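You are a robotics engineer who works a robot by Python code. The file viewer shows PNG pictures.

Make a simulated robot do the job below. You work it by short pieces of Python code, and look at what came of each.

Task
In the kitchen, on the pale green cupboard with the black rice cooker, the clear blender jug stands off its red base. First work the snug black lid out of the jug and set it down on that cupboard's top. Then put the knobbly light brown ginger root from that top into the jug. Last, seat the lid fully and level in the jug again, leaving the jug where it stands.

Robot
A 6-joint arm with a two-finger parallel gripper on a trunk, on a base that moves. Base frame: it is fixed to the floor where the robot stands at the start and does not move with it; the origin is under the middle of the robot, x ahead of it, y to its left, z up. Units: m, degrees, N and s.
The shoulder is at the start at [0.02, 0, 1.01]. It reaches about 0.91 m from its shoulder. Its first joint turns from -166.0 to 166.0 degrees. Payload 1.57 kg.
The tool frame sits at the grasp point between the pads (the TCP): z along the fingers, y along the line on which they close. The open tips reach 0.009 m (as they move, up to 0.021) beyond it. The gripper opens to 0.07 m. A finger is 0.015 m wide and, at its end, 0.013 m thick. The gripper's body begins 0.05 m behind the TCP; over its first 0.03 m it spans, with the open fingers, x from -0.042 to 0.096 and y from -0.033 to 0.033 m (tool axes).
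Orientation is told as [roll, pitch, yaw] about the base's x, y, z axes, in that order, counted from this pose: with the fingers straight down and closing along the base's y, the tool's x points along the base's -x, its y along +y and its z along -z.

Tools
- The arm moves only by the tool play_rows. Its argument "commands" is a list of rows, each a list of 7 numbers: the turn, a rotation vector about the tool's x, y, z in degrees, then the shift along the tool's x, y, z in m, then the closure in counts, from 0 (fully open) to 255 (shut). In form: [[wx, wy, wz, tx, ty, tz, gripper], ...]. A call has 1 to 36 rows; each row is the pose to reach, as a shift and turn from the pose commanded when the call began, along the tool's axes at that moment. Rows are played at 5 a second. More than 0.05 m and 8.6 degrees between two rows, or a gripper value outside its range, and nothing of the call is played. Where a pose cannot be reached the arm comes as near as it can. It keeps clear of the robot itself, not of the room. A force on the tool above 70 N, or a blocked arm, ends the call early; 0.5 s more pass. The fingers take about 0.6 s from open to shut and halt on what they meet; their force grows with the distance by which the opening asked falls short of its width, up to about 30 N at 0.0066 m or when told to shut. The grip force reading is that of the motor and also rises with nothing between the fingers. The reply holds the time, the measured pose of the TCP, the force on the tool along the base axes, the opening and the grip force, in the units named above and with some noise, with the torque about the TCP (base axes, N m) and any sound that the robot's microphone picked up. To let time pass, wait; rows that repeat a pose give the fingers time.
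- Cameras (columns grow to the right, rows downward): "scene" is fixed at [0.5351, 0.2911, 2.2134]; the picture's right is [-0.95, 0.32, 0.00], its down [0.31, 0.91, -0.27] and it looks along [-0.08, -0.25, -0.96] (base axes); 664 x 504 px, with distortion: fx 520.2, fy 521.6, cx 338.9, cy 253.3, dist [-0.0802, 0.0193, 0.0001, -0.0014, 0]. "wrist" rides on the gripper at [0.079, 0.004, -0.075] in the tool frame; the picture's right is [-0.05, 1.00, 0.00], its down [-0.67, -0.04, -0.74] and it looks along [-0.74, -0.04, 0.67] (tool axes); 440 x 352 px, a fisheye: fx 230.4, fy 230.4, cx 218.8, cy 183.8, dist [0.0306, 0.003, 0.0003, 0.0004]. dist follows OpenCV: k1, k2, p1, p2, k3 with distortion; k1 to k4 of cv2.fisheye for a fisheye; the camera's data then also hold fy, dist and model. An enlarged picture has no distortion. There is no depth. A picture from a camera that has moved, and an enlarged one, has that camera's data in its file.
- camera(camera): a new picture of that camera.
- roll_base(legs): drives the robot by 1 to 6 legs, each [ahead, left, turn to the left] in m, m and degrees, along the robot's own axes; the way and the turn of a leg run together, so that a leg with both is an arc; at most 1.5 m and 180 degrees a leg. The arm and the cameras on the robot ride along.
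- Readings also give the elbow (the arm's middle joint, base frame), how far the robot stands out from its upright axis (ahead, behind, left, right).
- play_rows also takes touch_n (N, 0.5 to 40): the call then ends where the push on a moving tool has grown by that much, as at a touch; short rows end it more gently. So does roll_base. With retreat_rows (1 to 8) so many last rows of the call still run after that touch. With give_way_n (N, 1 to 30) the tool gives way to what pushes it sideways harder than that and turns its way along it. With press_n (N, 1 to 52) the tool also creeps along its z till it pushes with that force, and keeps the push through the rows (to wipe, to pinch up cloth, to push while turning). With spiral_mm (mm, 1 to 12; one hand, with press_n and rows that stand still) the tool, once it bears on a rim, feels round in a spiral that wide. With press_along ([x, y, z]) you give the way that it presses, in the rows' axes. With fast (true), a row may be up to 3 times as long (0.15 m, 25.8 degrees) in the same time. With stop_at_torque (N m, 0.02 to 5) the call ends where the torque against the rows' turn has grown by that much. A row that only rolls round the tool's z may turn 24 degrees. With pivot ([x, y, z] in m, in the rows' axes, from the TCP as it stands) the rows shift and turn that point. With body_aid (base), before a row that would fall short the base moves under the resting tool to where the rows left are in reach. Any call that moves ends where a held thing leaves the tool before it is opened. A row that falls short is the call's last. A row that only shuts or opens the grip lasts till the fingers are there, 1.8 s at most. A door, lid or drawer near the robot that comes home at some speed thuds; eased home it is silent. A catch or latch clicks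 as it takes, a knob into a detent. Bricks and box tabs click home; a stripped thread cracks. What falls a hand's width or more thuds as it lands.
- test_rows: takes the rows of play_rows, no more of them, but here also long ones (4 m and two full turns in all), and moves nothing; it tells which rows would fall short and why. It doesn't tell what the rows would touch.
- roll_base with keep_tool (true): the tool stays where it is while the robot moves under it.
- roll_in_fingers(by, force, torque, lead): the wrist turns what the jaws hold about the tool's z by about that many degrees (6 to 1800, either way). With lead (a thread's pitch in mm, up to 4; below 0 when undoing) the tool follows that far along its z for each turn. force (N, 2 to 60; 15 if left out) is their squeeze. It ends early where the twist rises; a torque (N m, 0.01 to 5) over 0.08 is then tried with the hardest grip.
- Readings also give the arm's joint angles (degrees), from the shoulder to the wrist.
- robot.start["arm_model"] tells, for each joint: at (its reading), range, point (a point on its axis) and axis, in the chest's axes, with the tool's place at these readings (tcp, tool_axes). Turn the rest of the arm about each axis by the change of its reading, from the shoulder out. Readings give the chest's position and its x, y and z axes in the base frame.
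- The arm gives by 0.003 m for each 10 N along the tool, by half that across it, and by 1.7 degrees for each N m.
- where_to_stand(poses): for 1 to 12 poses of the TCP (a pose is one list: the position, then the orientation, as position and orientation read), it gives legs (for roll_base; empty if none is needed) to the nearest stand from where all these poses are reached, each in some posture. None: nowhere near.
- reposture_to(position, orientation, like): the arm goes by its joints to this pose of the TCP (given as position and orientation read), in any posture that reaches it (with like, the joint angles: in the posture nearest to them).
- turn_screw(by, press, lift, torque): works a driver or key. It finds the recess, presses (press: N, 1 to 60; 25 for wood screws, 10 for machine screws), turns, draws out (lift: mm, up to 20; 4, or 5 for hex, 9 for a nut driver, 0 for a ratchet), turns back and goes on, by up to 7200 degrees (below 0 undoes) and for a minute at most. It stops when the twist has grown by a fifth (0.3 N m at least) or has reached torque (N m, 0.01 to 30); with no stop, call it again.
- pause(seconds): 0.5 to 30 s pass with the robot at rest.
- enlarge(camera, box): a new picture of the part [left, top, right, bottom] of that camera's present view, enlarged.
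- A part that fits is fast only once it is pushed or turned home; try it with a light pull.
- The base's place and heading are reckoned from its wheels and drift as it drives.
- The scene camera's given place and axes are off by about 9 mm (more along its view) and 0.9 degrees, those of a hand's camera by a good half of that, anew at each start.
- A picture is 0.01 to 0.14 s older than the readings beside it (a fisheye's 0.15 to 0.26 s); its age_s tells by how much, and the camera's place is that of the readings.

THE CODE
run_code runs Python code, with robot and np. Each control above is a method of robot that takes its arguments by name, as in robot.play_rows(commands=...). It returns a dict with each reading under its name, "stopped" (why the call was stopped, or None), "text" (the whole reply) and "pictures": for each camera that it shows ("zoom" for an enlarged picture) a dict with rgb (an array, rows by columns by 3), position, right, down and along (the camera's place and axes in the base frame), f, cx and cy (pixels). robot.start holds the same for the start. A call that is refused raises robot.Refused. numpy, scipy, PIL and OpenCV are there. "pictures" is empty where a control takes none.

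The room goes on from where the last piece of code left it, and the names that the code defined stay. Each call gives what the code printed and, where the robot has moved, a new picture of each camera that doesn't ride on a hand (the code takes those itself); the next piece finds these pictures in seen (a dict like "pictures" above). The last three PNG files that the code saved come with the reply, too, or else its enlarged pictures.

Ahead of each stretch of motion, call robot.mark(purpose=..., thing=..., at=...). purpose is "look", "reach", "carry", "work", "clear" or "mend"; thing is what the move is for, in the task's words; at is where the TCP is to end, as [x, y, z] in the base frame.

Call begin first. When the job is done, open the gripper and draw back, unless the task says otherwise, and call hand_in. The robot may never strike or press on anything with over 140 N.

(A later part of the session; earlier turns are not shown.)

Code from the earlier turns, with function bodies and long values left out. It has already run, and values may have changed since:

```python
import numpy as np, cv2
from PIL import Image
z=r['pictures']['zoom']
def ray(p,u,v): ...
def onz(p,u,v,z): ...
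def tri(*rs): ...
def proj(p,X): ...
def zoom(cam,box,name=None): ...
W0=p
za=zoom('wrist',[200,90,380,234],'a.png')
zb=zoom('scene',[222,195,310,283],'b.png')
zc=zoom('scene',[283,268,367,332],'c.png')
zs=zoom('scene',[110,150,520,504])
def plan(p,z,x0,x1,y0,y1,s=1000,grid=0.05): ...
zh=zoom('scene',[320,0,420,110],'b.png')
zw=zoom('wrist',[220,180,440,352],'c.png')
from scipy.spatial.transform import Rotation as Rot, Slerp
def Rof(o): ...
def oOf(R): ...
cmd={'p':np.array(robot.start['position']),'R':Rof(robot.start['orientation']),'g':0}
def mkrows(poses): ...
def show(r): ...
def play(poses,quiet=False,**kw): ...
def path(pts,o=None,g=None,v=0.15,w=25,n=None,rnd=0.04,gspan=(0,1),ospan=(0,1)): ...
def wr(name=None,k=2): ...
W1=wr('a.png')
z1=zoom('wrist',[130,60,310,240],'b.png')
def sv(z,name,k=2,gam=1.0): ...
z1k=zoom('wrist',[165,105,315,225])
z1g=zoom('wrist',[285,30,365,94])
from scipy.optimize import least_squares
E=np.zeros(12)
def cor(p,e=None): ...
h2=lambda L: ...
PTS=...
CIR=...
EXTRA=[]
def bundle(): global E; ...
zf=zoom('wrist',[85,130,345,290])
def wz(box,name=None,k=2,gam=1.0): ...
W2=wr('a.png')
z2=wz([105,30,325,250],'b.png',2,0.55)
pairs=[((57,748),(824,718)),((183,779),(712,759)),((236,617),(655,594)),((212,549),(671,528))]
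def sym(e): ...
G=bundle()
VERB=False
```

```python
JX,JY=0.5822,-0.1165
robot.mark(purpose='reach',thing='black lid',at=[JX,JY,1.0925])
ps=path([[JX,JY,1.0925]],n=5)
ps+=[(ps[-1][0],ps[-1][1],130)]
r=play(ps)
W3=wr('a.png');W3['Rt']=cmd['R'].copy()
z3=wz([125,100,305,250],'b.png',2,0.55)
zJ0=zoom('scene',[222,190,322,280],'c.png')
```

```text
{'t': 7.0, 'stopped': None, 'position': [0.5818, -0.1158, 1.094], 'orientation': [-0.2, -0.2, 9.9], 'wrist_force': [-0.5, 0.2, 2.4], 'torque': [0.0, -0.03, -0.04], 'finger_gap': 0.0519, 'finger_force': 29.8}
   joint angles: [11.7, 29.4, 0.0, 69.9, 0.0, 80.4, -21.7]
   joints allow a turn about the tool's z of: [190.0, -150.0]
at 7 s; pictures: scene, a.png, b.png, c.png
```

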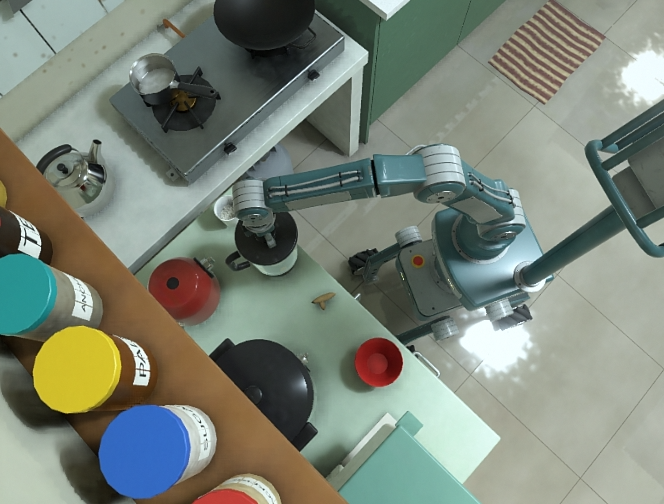

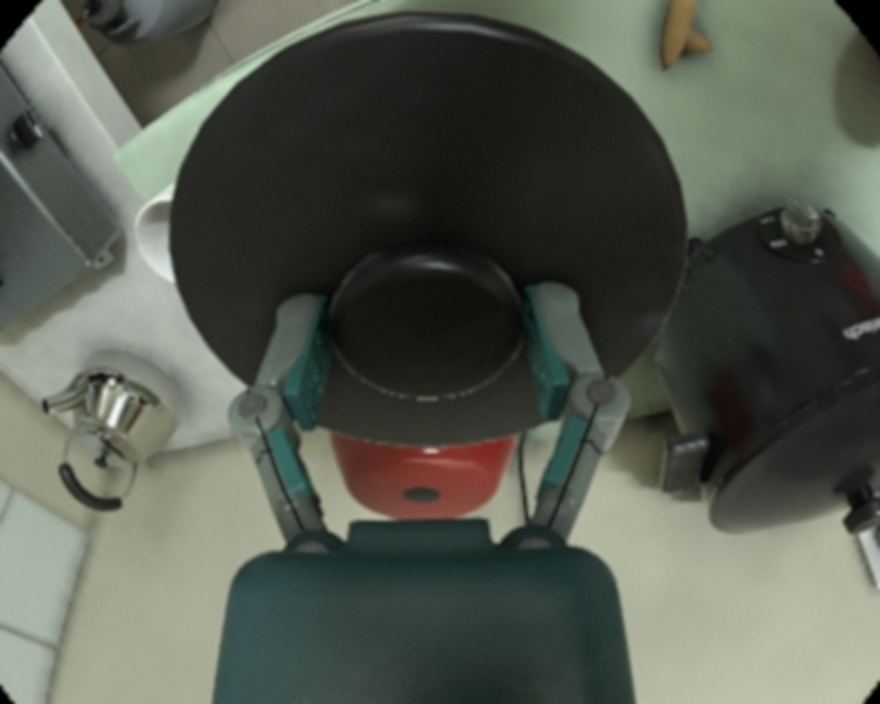

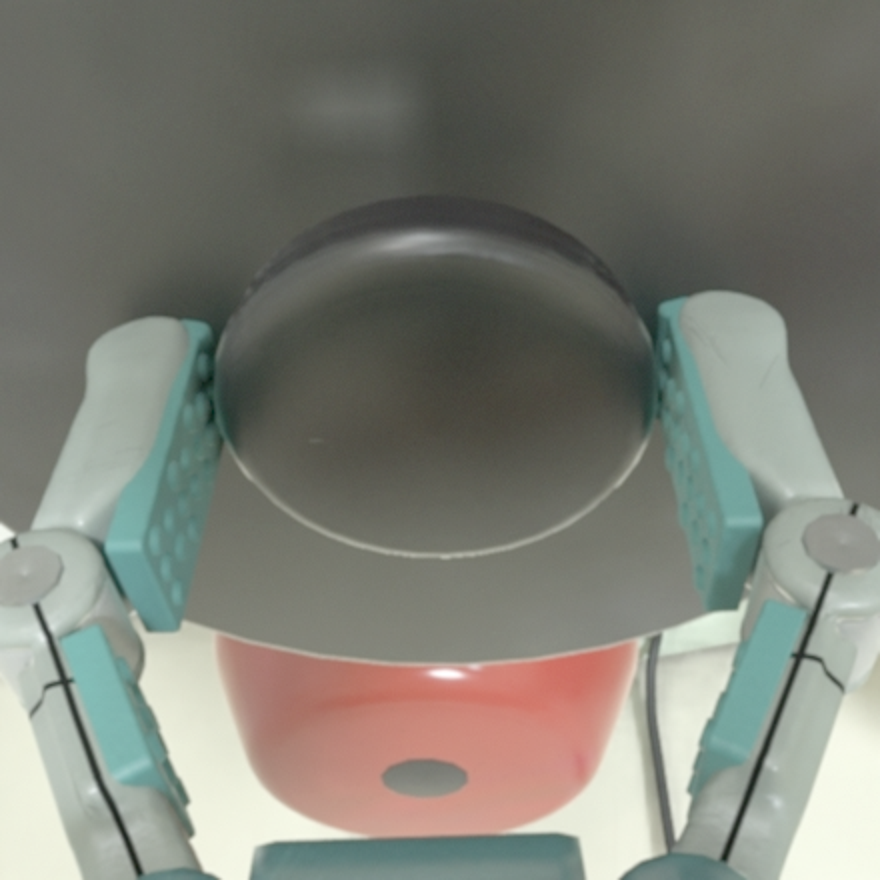

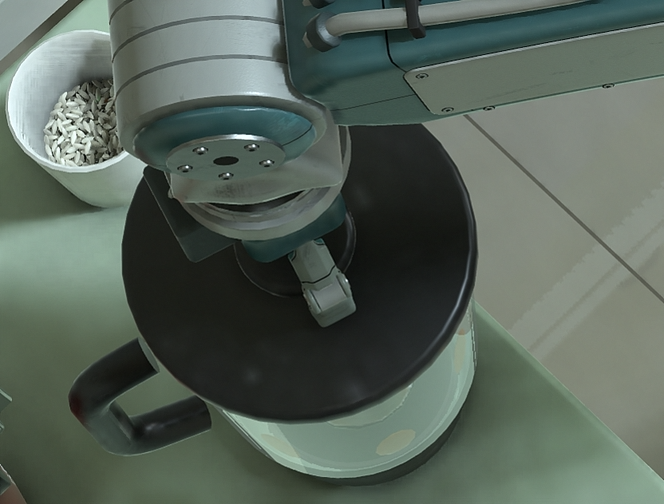

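```python
robot.mark(purpose='work',thing='black lid',at=[JX,JY,1.125])
r=play(path([[JX,JY,1.1005]],n=6))
zJ1=zoom('scene',[222,190,322,280],'c.png')
def diff(a,b,name='b.png'):
    ga,gb=[cv2.cvtColor(np.ascontiguousarray(q['rgb']),cv2.COLOR_RGB2GRAY) for q in(a,b)]
    Image.fromarray(np.dstack([ga,gb,gb])).resize((ga.shape[1]*2,ga.shape[0]*2),Image.BICUBIC).save(name)
diff(zJ0,zJ1)
```

```text
{'t': 8.4, 'stopped': None, 'position': [0.5801, -0.1158, 1.1007], 'orientation': [-0.1, -0.1, 9.9], 'wrist_force': [0.1, -0.6, -0.8], 'torque': [-0.02, 0.0, -0.01], 'finger_gap': 0.0519, 'finger_force': 30.3}
   joint angles: [11.7, 29.3, 0.0, 68.9, 0.0, 81.5, -21.7]
   joints allow a turn about the tool's z of: [190.0, -150.0]
at 8 s; pictures: scene, c.png, b.png
```

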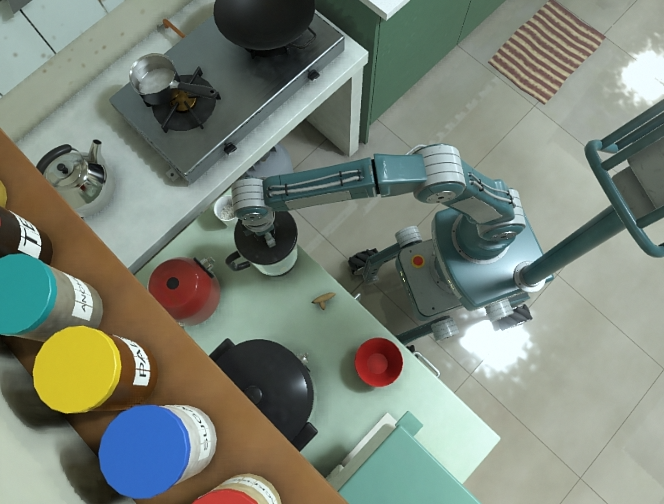

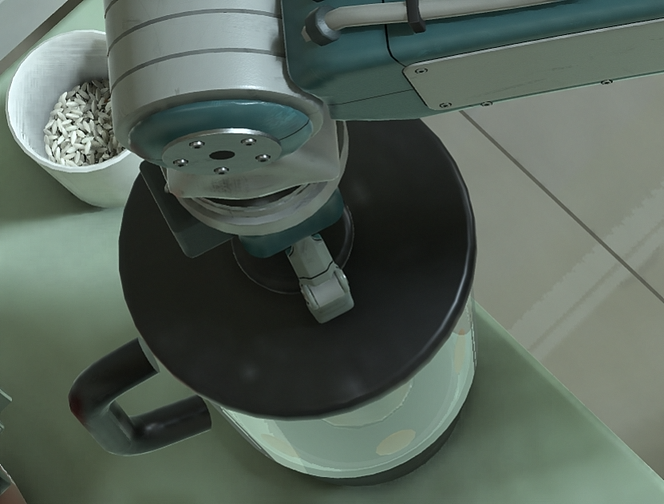

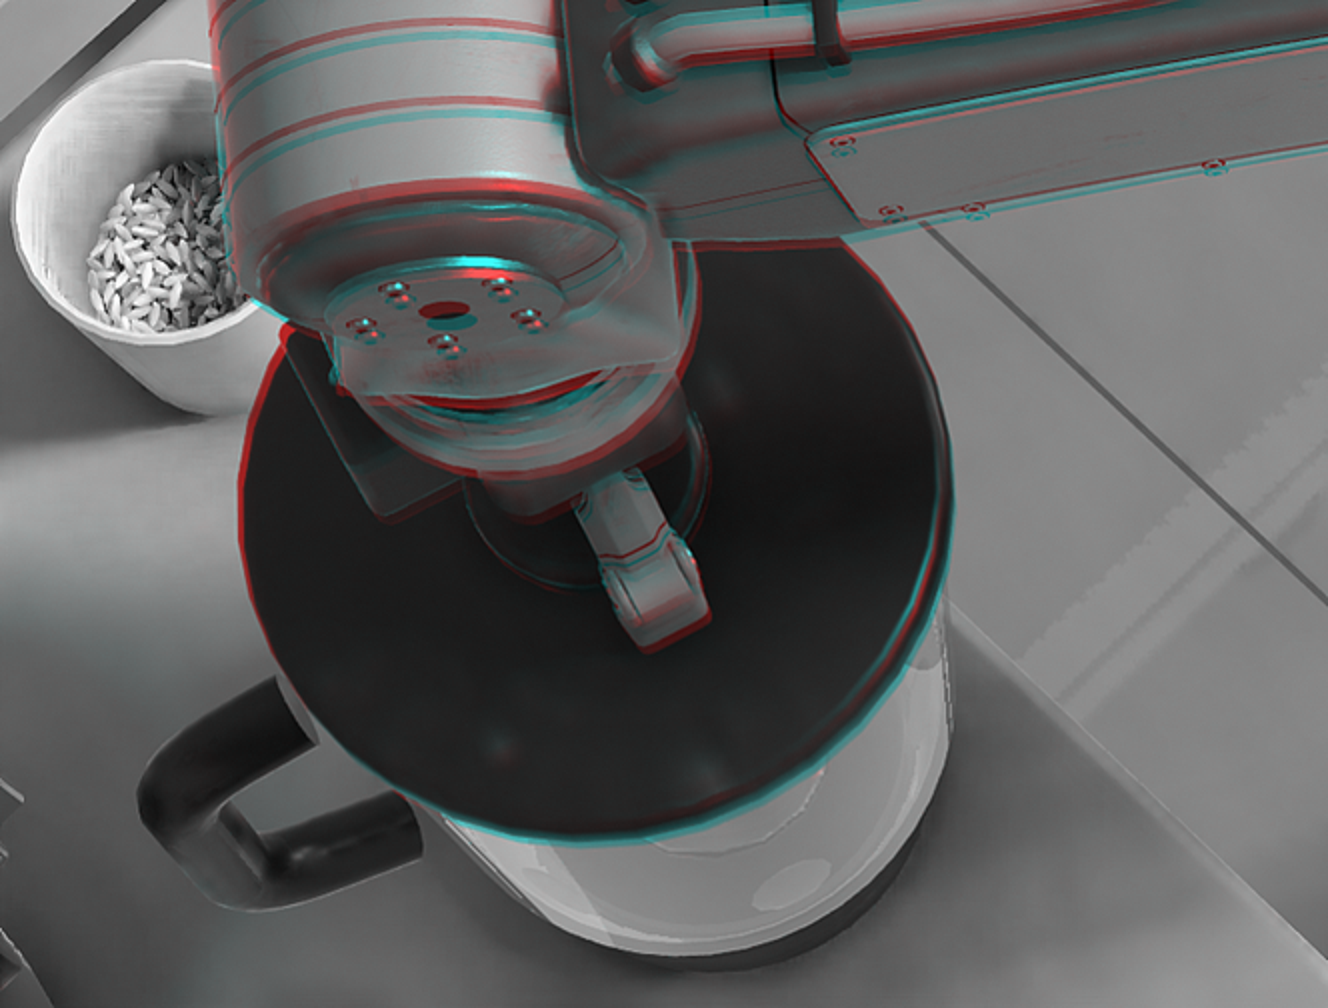

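```python
zk=zoom('scene',[190,300,350,470],'a.png')
Image.fromarray(plan(cor(W1),0.858,0.4,0.9,-0.25,0.35,1400,0.05)).save('b.png')
Image.fromarray(plan(cor(zs),0.858,0.4,0.9,-0.25,0.35,1400,0.05)).save('c.png')
```

```text
at 8 s; pictures: a.png, b.png, c.png
```

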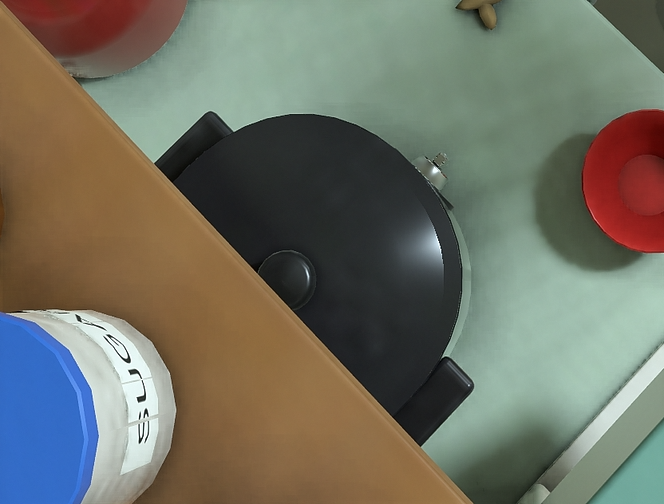

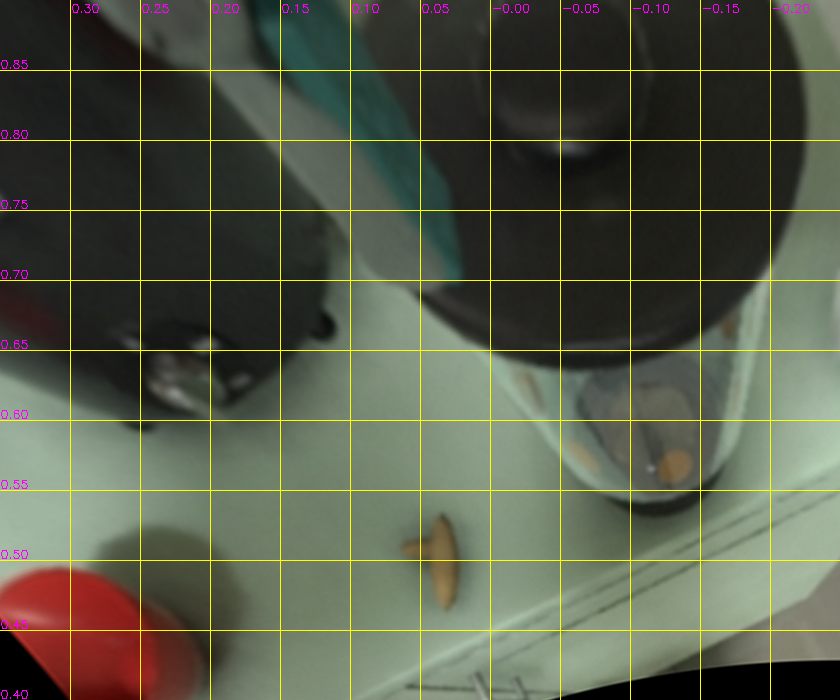

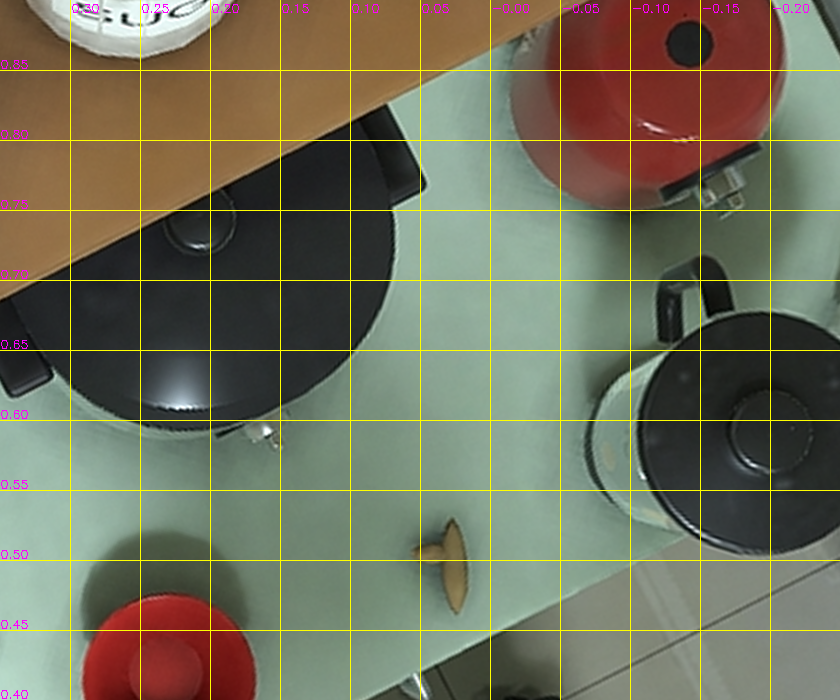

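```python
print('cknob',tri(ray(cor(zk),287,279),ray(cor(W2),428,236),ray(cor(W1),394,246.5)))
print('chandle',tri(ray(cor(zk),212,112),ray(cor(W3),332,243)), tri(ray(cor(zk),212,112),ray(cor(za),337,361)))
def fitc(P):
    P=np.array(P)[:,:2];A=np.c_[2*P,np.ones(len(P))];s=np.linalg.lstsq(A,(P**2).sum(1),rcond=None)[0]
    return s[:2].round(4),np.sqrt(s[2]+s[0]**2+s[1]**2).round(4)
for h in(1.03,1.06,1.09): print(h,fitc([onz(cor(zk),u,v,h) for u,v in[(234,131),(300,114),(360,127),(412,164),(450,218),(462,290),(445,355)]]))
print('red foot',fitc([onz(cor(z),u,v,0.87) for u,v in[(177,390),(168,425),(140,465),(100,487),(60,492)]]))
for h in(0.95,1.0,1.04): print('jug handle',onz(cor(zb),98,378,h).round(3),onz(cor(zb),140,434,h).round(3))
def circ(c,r,z): 
    t=np.linspace(0,2*np.pi,72);return np.c_[c[0]+r*np.cos(t),c[1]+r*np.sin(t),np.full(72,z)]
def over(p,curves,name,k=2):
    im=cv2.resize(np.ascontiguousarray(p['rgb']),None,fx=k,fy=k,interpolation=cv2.INTER_CUBIC)
    for C,col in curves: cv2.polylines(im,[np.round((proj(cor(p),C)+.5)*k-.5).astype(np.int32)],False,col,1)
    Image.fromarray(im).save(name)
cs=[(circ((0.708,0.222),0.122,1.06),(255,255,0)),(circ((0.708,0.222),0.122,0.88),(255,255,0)),(circ((0.675,0.012),0.0735,0.88),(0,255,255)),(circ((JX,JY),0.05,0.858),(255,0,255))]
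over(W2,cs,'a.png');over(za,cs,'b.png');over(zs,cs,'c.png')
```

```text
cknob (array([0.70652438, 0.22144963, 1.09410587]), [0.00034827321053821557, 0.00011185093066173533, 0.0003720825706873567])
chandle (array([0.7420845, 0.0722115, 1.0380737]), [0.010028842171068439, 0.010028842171068272]) (array([0.74188982, 0.07183088, 1.04206268]), [0.011122985058339798, 0.011122985058339672])
1.03 (array([0.7117, 0.223 ]), np.float64(0.1262))
1.06 (array([0.7072, 0.2247]), np.float64(0.123))
1.09 (array([0.7028, 0.2263]), np.float64(0.1198))
red foot (array([ 0.8316, -0.095 ]), np.float64(0.0847))
jug handle [ 0.705 -0.125  0.95 ] [ 0.694 -0.095  0.95 ]
jug handle [ 0.698 -0.109  1.   ] [ 0.688 -0.08   1.   ]
jug handle [ 0.693 -0.096  1.04 ] [ 0.683 -0.068  1.04 ]
at 8 s; pictures: a.png, b.png, c.png
```

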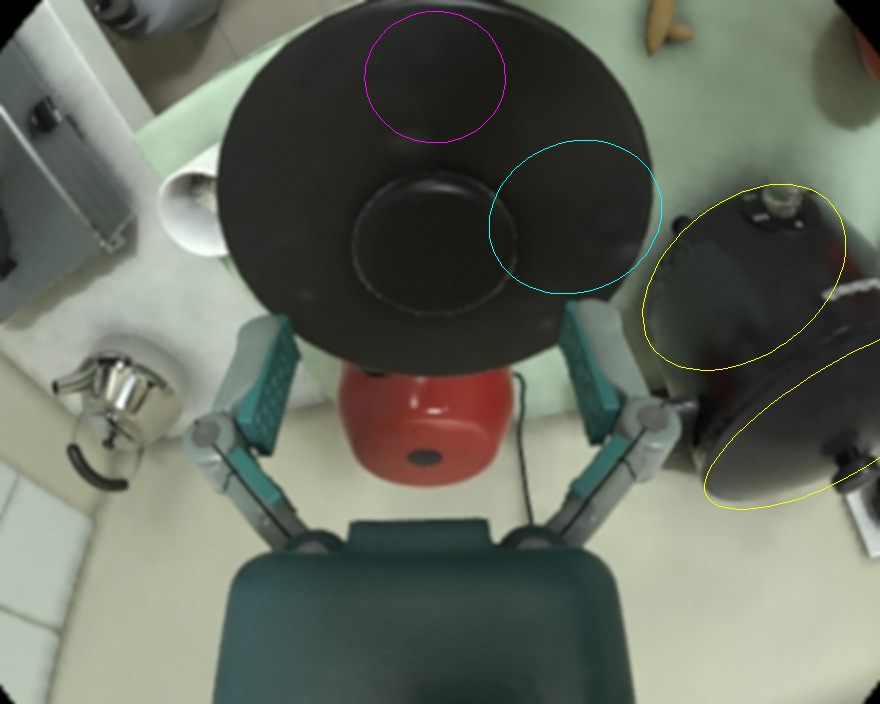

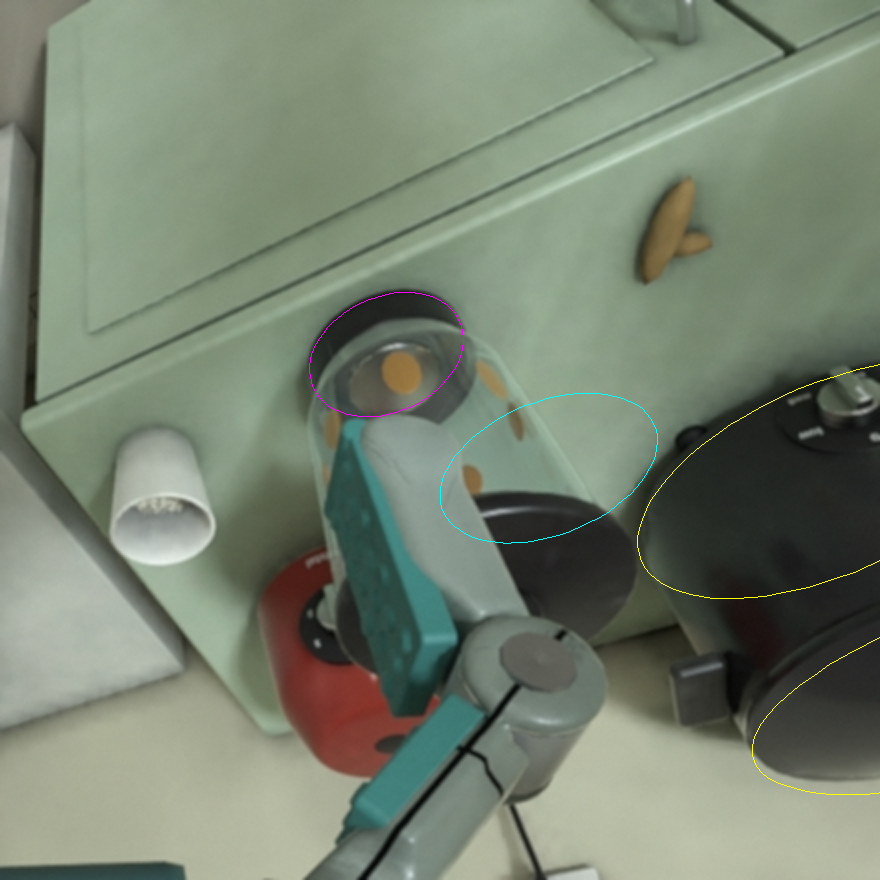

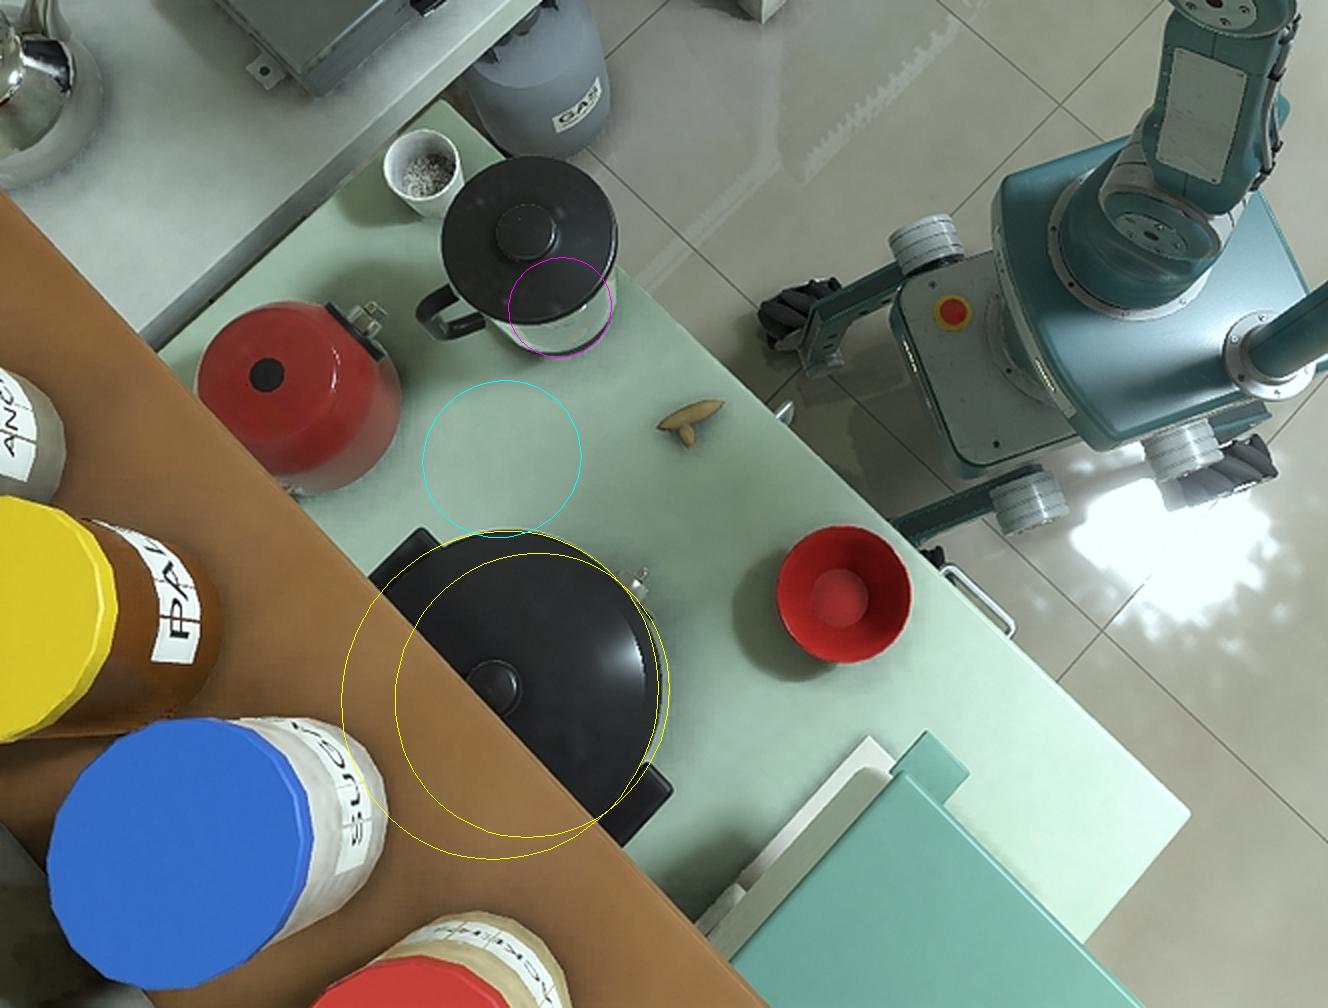

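```python
LX,LY,LYAW=0.676,0.011,-10
robot.mark(purpose='work',thing='black lid',at=[JX,JY,1.128])
r=play(path([[JX,JY,1.128]],n=5))
if not r['stopped'] and r['wrist_force'][2]>-3:
    robot.mark(purpose='carry',thing='black lid',at=[LX,LY,0.90])
    r=play(path([[JX+0.004,JY+0.005,1.148],[LX,LY,1.148],[LX,LY,1.115]],o=[0,0,LYAW],v=0.11,rnd=0.025))
W4=wr('a.png');W4['Rt']=cmd['R'].copy()
zJ2=zoom('scene',[222,190,322,280],'b.png')
zL=zoom('scene',[170,200,350,380],'c.png')
```

```text
{'t': 9.7, 'stopped': None, 'position': [0.5822, -0.1172, 1.1289], 'orientation': [-0.1, -0.1, 9.9], 'wrist_force': [0.1, -0.3, -0.8], 'torque': [0.0, -0.02, 0.0], 'finger_gap': 0.0519, 'finger_force': 30.1}
   joint angles: [11.7, 29.4, 0.0, 64.4, 0.0, 85.9, -21.7]
   joints allow a turn about the tool's z of: [190.0, -150.0]
{'t': 11.6, 'stopped': None, 'position': [0.6696, 0.0078, 1.141], 'orientation': [-0.1, -0.3, -7.2], 'wrist_force': [-0.3, 0.2, -1.1], 'torque': [0.02, -0.02, -0.01], 'finger_gap': 0.0519, 'finger_force': 29.7}
   joint angles: [-0.6, 56.4, 0.0, 13.7, -0.1, 109.5, 7.6]
   out of reach, approached as far as the arm can: row 7 (row 7: the arm is stretched; short by 0.005 m and 1.0 degrees)
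   joints allow a turn about the tool's z of: [160.0, -180.0]
at 12 s; pictures: scene, a.png, b.png, c.png
```

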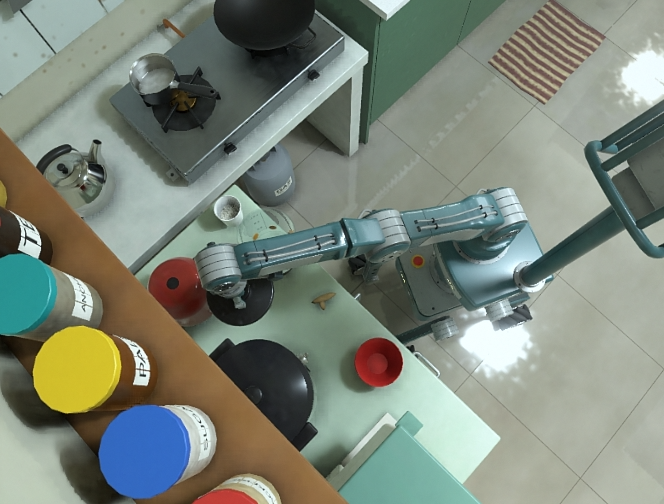

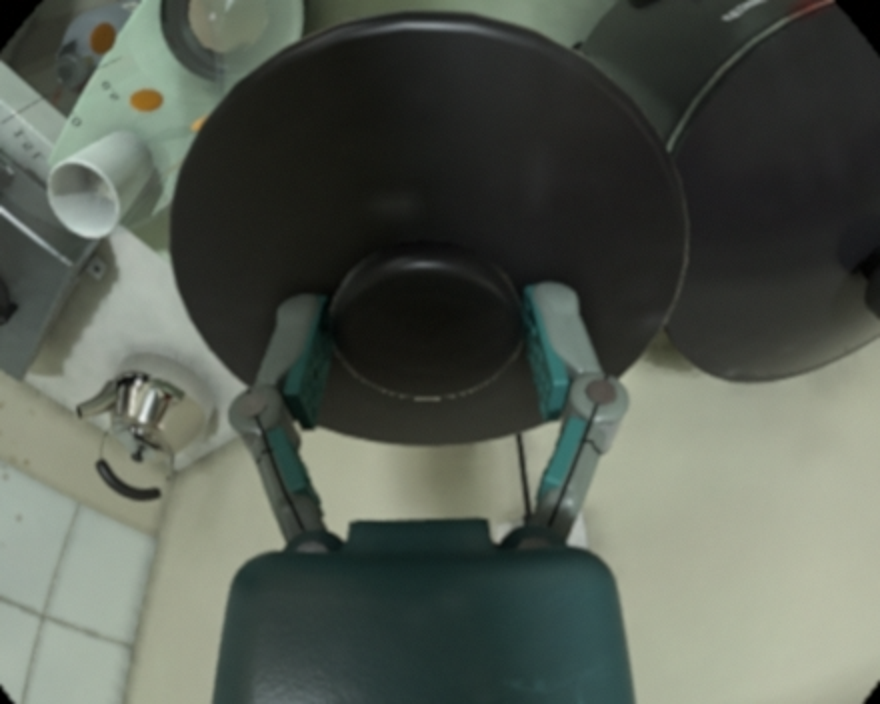

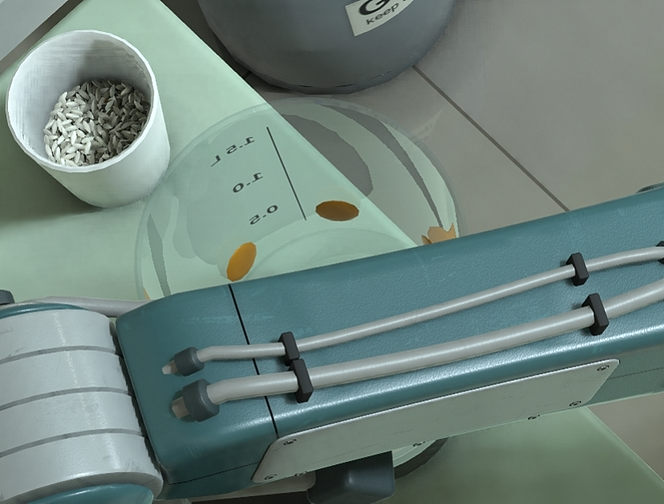

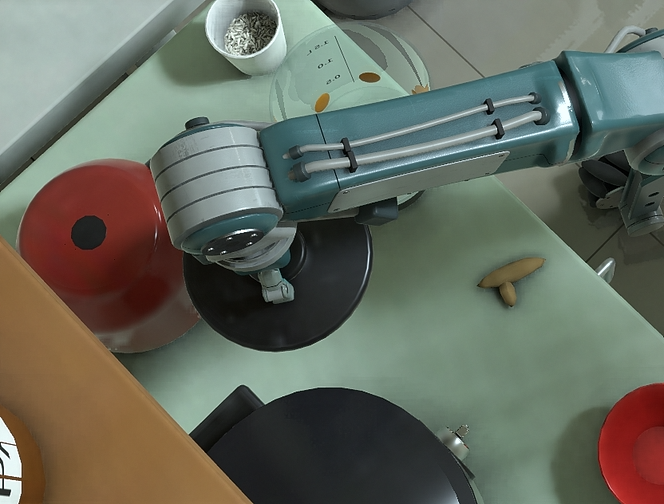

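```python
cmd.update(p=np.array(r['position']),R=Rof(np.array(r['orientation'])+[0.1,0.1,0.1]))
def play(poses,quiet=False,**kw):
    rows=mkrows(poses);t=robot.test_rows(commands=rows)['text']
    assert t.startswith('every row is in reach'),t
    r=robot.play_rows(commands=rows,**kw)
    if r['stopped'] or 'out of reach' in r['text'] or any(k in kw for k in('press_n','give_way_n')):
        cmd.update(p=np.array(r['position']),R=Rof(np.array(r['orientation'])+0.1),g=poses[-1][2])
    else: cmd.update(p=np.array(poses[-1][0],float),R=poses[-1][1],g=poses[-1][2])
    if not quiet: show(r)
    return r
print(robot.test_rows(commands=mkrows([([LX,LY,h],Rof([0,0,LYAW]),130) for h in(1.125,1.115,1.05,1.0,0.95,0.89)]))['text'])
print('rim',fitc([onz(cor(zJ2),u,v,1.065) for u,v in[(136,260),(143,212),(172,160),(230,113),(300,96),(370,107),(425,150),(458,215)]]))
LX=0.675
r=play(path([[LX,LY,1.117]],o=[0,0,LYAW],n=3))
```

```text
every row is in reach
rim (array([ 0.582 , -0.1193]), np.float64(0.0674))
{'t': 12.7, 'stopped': None, 'position': [0.6746, 0.0098, 1.1176], 'orientation': [0.1, -0.3, -9.8], 'wrist_force': [-0.5, 0.3, -1.3], 'torque': [0.01, 0.01, 0.01], 'finger_gap': 0.0519, 'finger_force': 29.8}
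   joint angles: [-0.8, 51.6, 0.0, 27.4, 0.0, 100.5, 10.7]
   joints allow a turn about the tool's z of: [160.0, -180.0]
at 13 s; pictures: scene
```

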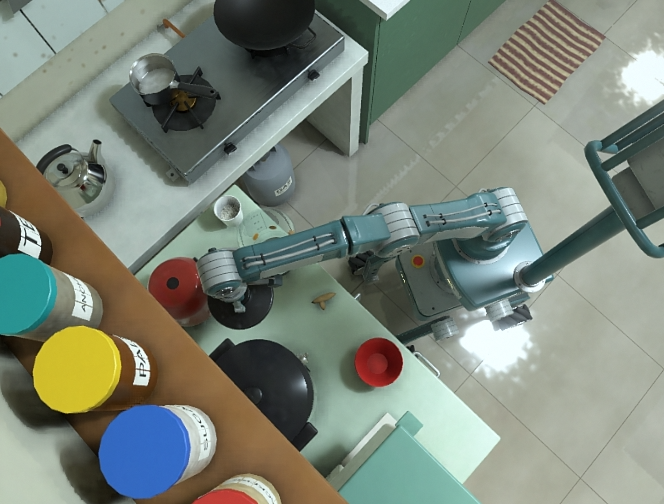

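```python
robot.mark(purpose='carry',thing='black lid',at=[LX,LY,0.90])
r=play(path([[LX,LY,0.925]],v=0.09))
if not r['stopped'] and np.linalg.norm(np.array(r['wrist_force'])-[0,0,-1])<2.5:
    r=play([(np.array([LX,LY,h]),cmd['R'],130) for h in np.arange(0.922,0.879,-0.003)],touch_n=2.5)
W5=wr('a.png');W5['Rt']=cmd['R'].copy()
zL=zoom('scene',[170,200,350,380],'c.png')
```

```text
{'t': 15.3, 'stopped': None, 'position': [0.6763, 0.0107, 0.9239], 'orientation': [0.1, -0.3, -9.8], 'wrist_force': [-0.1, 0.3, -1.1], 'torque': [0.0, -0.02, 0.02], 'finger_gap': 0.0519, 'finger_force': 30.2}
   joint angles: [-0.9, 50.7, 0.0, 60.1, 0.0, 68.8, 10.7]
   joints allow a turn about the tool's z of: [160.0, -180.0]
{'t': 17.7, 'stopped': "stopped in row 10: the force on the tool changed by as much as was asked; the commanded pose now lies on the row's line, as far along as the tool got", 'position': [0.6756, 0.0117, 0.9027], 'orientation': [0.1, -0.3, -9.8], 'wrist_force': [0.2, -0.4, -1.0], 'torque': [0.02, 0.03, 0.01], 'finger_gap': 0.0519, 'finger_force': 30.0}
   joint angles: [-0.9, 52.1, 0.0, 61.3, 0.0, 66.2, 10.8]
   joints allow a turn about the tool's z of: [160.0, -180.0]
   stopped in row 10: the force on the tool changed by as much as was asked; the commanded pose now lies on the row's line, as far along as the tool got
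at 18 s; pictures: scene, a.png, c.png
```

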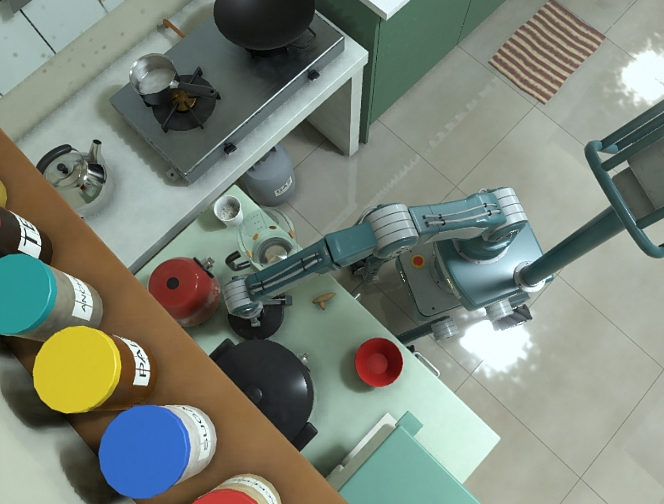

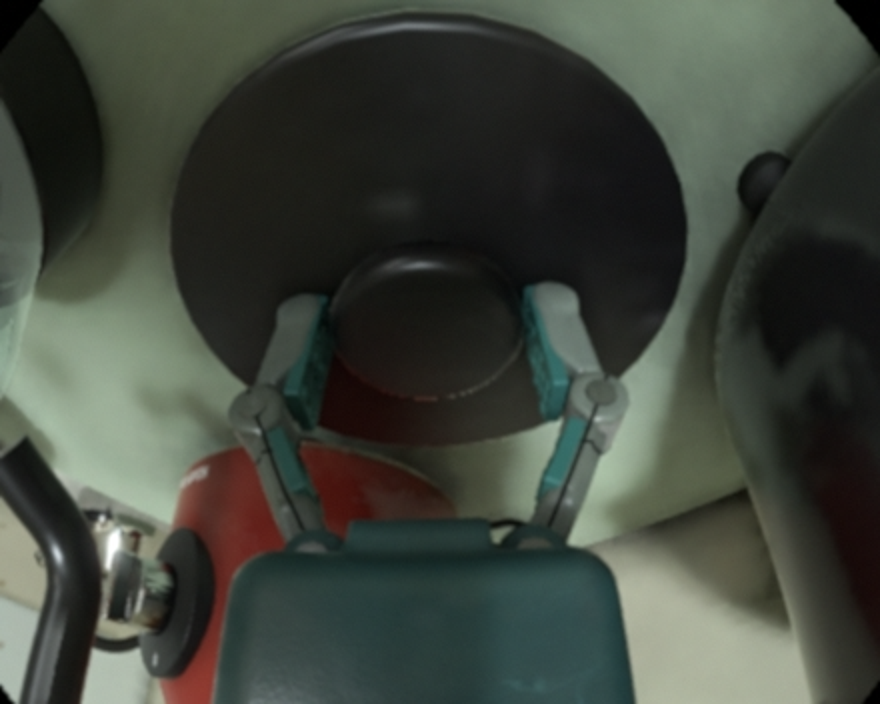

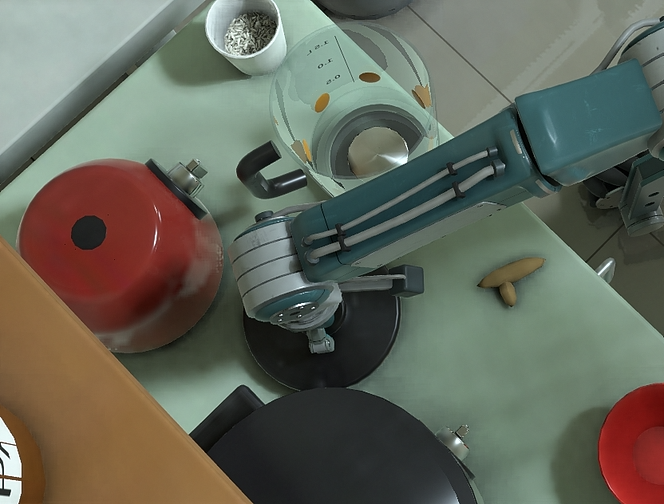

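```python
LP=np.array([0.6755,0.0112,0.9025]);cmd['p']=LP.copy();cmd['R']=Rof([0,0,LYAW])
zH5=zoom('scene',[215,262,305,342]);sv(zH5,'a.png',2,0.7)
zJ3=zoom('scene',[222,190,322,280]);sv(zJ3,'b.png',2)
print(proj(cor(zH5),[LP,LP+cmd['R']@[0.079,0.004,-0.075],LP+cmd['R']@[0.096,0.0,-0.05],LP+cmd['R']@[0.096,0.0,-0.08]])*2)
print(robot.test_rows(commands=mkrows([([0.47,0.028,0.881],Rof([0,-40,2.5]),0),([0.47,0.028,0.881],Rof([0,-30,2.5]),0),([0.56,-0.117,1.10],Rof([0,12,0]),0),([0.56,-0.117,1.0],Rof([0,12,0]),0)]))['text'])
print(Rof([0,-40,0]).round(2))
```

```text
[[ 594.35479459  618.62359113]
 [ 942.90900444  512.7728576 ]
 [1040.47667609  502.65936926]
 [1025.58118068  474.31013187]]
would fall short: row 1, 2 (row 1: the arm can't take that pose from this posture; short by 0.047 m and 9.0 degrees; another posture of the arm reaches the last pose; with body_aid the robot looks for a place from which the rows are in reach)
[[-0.77  0.    0.64]
 [ 0.    1.    0.  ]
 [-0.64  0.   -0.77]]
at 18 s; pictures: scene, a.png, b.png
```

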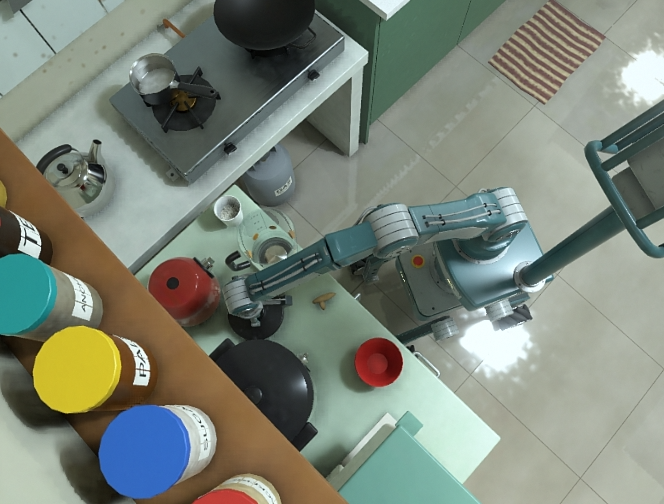

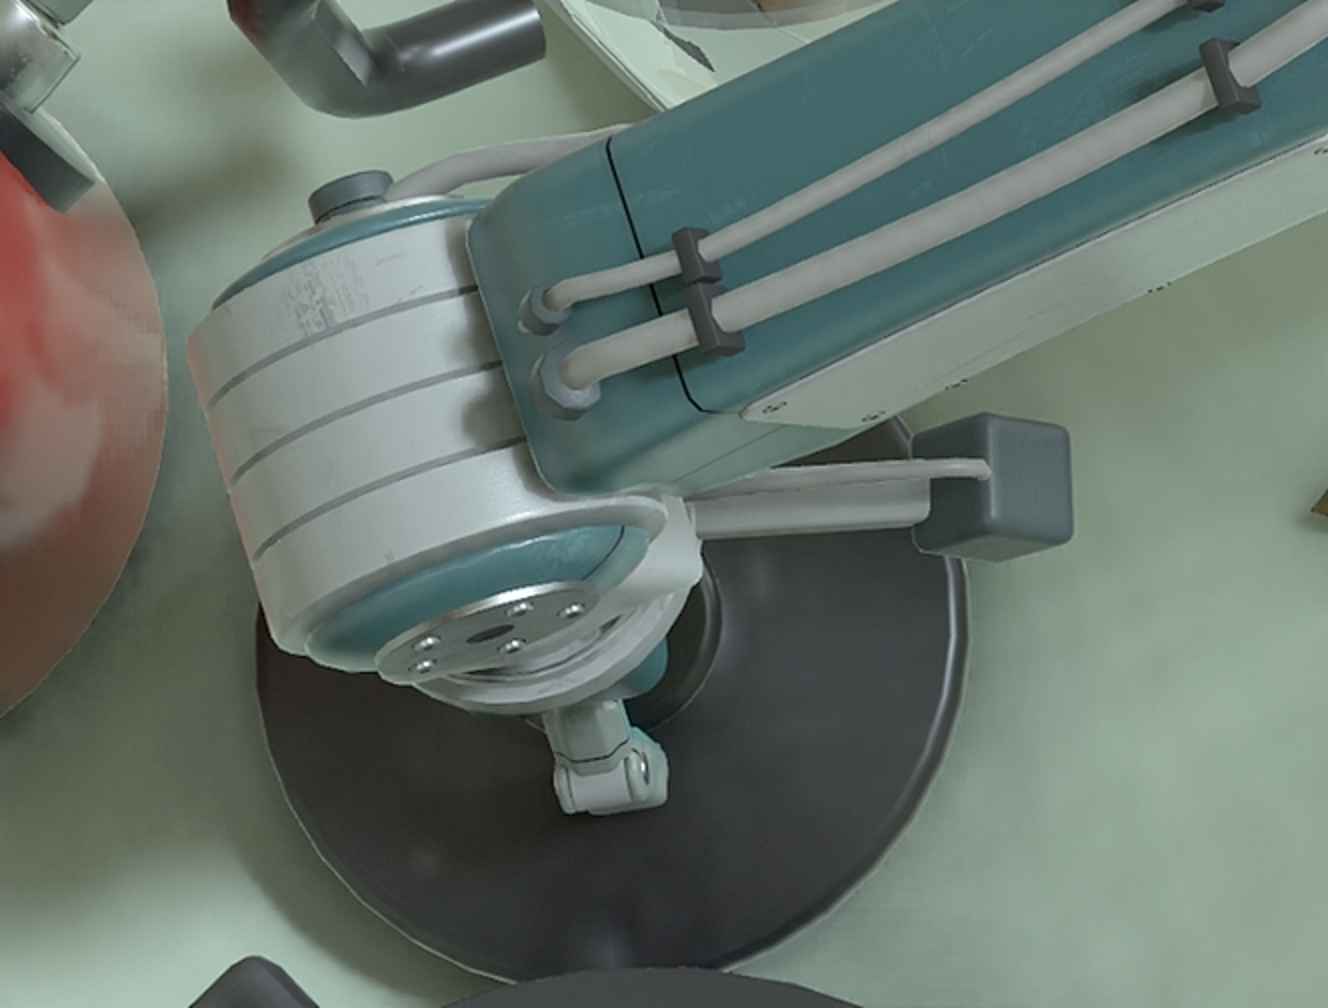

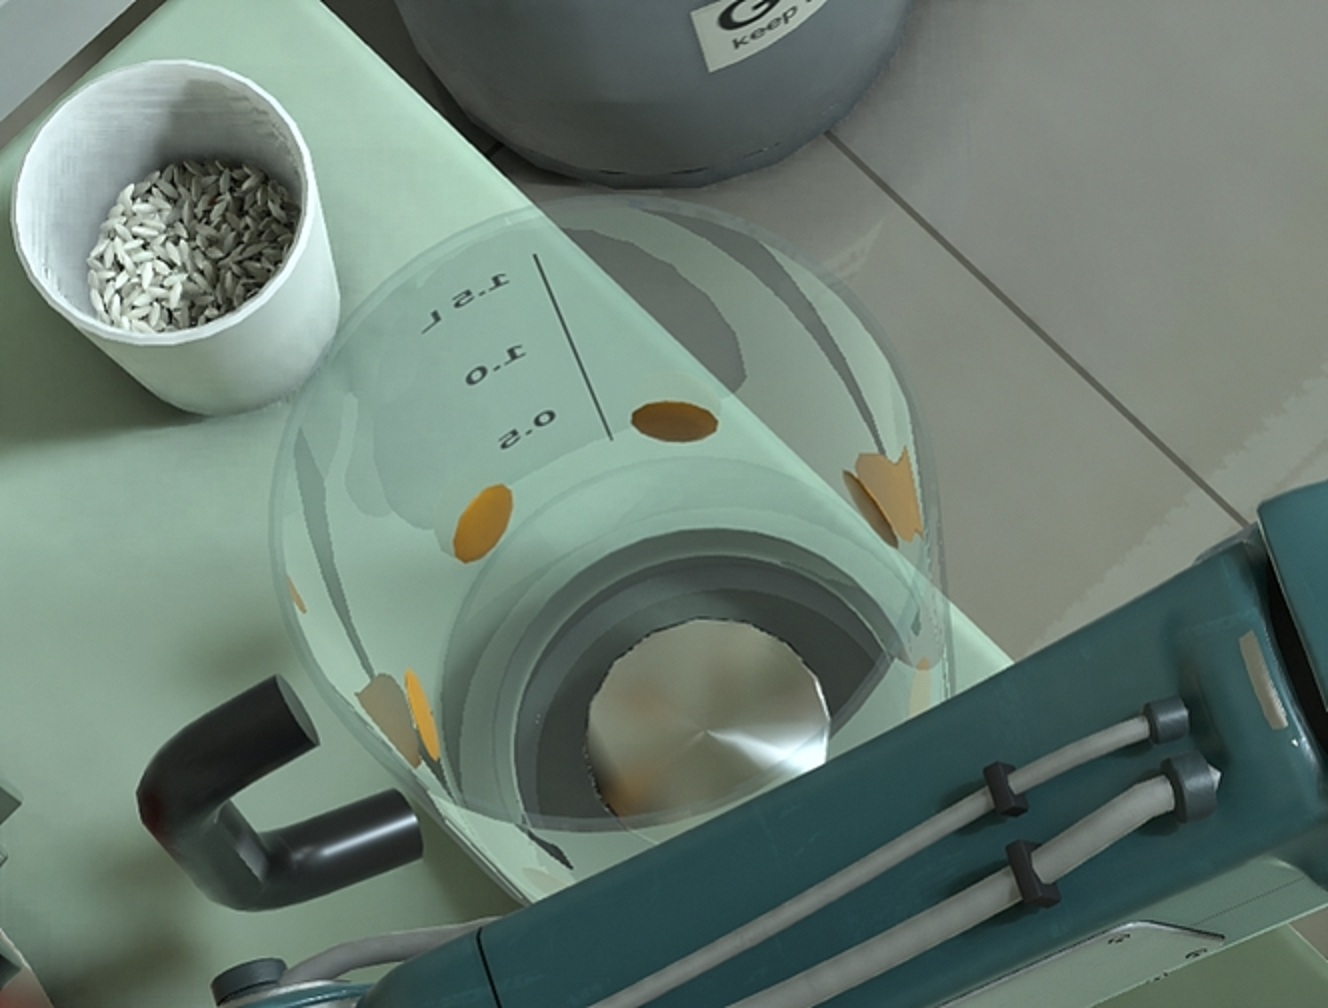

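```python
ax=(np.array([JX,JY,0.]),np.array([0,0,1.]))
print('floor',tri(ray(cor(zJ3),353,368),ax),tri(ray(cor(zJ3),353,368),ray(cor(z1),243,122)))
print('rim',fitc([onz(cor(zJ3),u,v,1.064) for u,v in h2([(268,530),(295,395),(380,280),(530,203),(690,203),(830,280),(915,400),(940,530),(310,665),(400,780),(560,832),(700,818)])]))
def intool(p,uv,tcp,R,y):
    o,d=ray(cor(p),*uv);o=R.T@(o-tcp);d=R.T@d;return (o+d*(y-o[1])/d[1]).round(4)
R10=Rof([0,0,10])
for y in(0.02,0.03):
    print(y,[intool(zJ0,uv,np.array([JX,JY,1.093]),R10,y) for uv in[(187,262),(147,168),(262,262),(343,222)]])
    print(y,[intool(zh,uv,np.array([0.2855,-0.3135,1.289]),Rof([0,0,0]),y) for uv in[(215,305),(193,232),(272,316),(353,292)]])
print([intool(zH5,uv,LP,cmd['R'],0.016) for uv in h2([(915,548),(1000,560),(1073,542)])])
print([intool(zH5,uv,LP,cmd['R'],y) for y in(0.006,0.01) for uv in h2([(700,538),(915,526)])])
for pt in(-15,-20,-25): print(pt,robot.test_rows(commands=mkrows([([0.47,0.028,0.95],Rof([0,pt,2.5]),0),([0.476,0.028,0.881],Rof([0,pt,2.5]),0)]))['text'])
```

```text
floor (array([ 0.58201824, -0.11652068,  0.88725676]), [0.00018293551318629149, 0.0001829355131863565]) (array([ 0.58166356, -0.11723076,  0.8838544 ]), [0.00043804841874725726, 0.00043804841874729033])
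rim (array([ 0.5821, -0.1166]), np.float64(0.0695))
0.02 [array([-0.041,  0.02 , -0.079]), array([-0.0367,  0.02  , -0.1793]), array([-0.016 ,  0.02  , -0.0409]), array([ 0.0192,  0.02  , -0.0393])]
0.02 [array([-0.0458,  0.02  , -0.0695]), array([-0.0557,  0.02  , -0.1221]), array([-0.0191,  0.02  , -0.0496]), array([ 0.0189,  0.02  , -0.0496])]
0.03 [array([-0.0406,  0.03  , -0.1061]), array([-0.0364,  0.03  , -0.2037]), array([-0.0162,  0.03  , -0.0689]), array([ 0.018 ,  0.03  , -0.0674])]
0.03 [array([-0.0494,  0.03  , -0.0842]), array([-0.0591,  0.03  , -0.1359]), array([-0.0231,  0.03  , -0.0647]), array([ 0.0142,  0.03  , -0.0647])]
[array([ 0.0757,  0.016 , -0.1074]), array([ 0.0892,  0.016 , -0.0827]), array([ 0.1039,  0.016 , -0.0896])]
[array([ 0.035 ,  0.006 , -0.0974]), array([ 0.0735,  0.006 , -0.0774]), array([ 0.0375,  0.01  , -0.1175]), array([ 0.0754,  0.01  , -0.0978])]
-15 every row is in reach
-20 every row is in reach
-25 every row is in reach
at 18 s; pictures: scene
```

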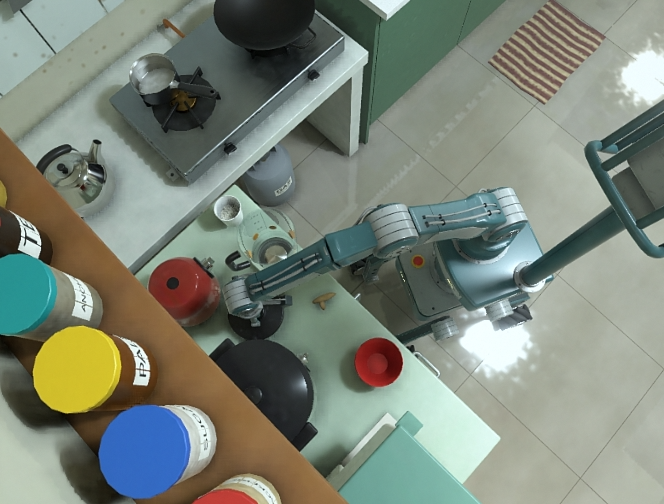

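```python
robot.mark(purpose='clear',thing='black lid',at=[LP[0],LP[1],0.94])
q=LP-[0,0,0.0007]
r=play([(q,cmd['R'],130),(q,cmd['R'],10)])
W6=wr('b.png');W6['Rt']=cmd['R'].copy()
robot.mark(purpose='reach',thing='ginger root',at=[0.478,0.028,0.882])
r=play(path([[LP[0],LP[1],0.95],[0.58,0.032,0.95],[0.463,0.0275,0.925]],o=[0,-20,2.5],g=85,v=0.1,rnd=0.025,gspan=(0.3,0.95),ospan=(0.2,1)))
W7=wr('a.png');W7['Rt']=cmd['R'].copy()
z7=wz([150,60,280,190],'c.png')
```

```text
{'t': 18.4, 'stopped': None, 'position': [0.676, 0.0111, 0.9018], 'orientation': [0.0, -0.2, -9.8], 'wrist_force': [0.0, 0.3, 0.5], 'torque': [0.02, 0.01, -0.03], 'finger_gap': 0.0667, 'finger_force': 0.1}
   joint angles: [-0.9, 52.2, 0.0, 61.3, -0.1, 66.2, 10.8]
   joints allow a turn about the tool's z of: [160.0, -180.0]
{'t': 21.7, 'stopped': None, 'position': [0.4643, 0.028, 0.9223], 'orientation': [0.1, -19.9, 2.4], 'wrist_force': [0.1, 0.3, 0.4], 'torque': [0.01, 0.0, -0.01], 'finger_gap': 0.0462, 'finger_force': 0.1}
   joint angles: [-3.4, 13.1, 0.0, 127.1, -0.5, 19.8, 1.3]
   joints allow a turn about the tool's z of: [170.0, -170.0]
at 22 s; pictures: scene, b.png, a.png, c.png
```

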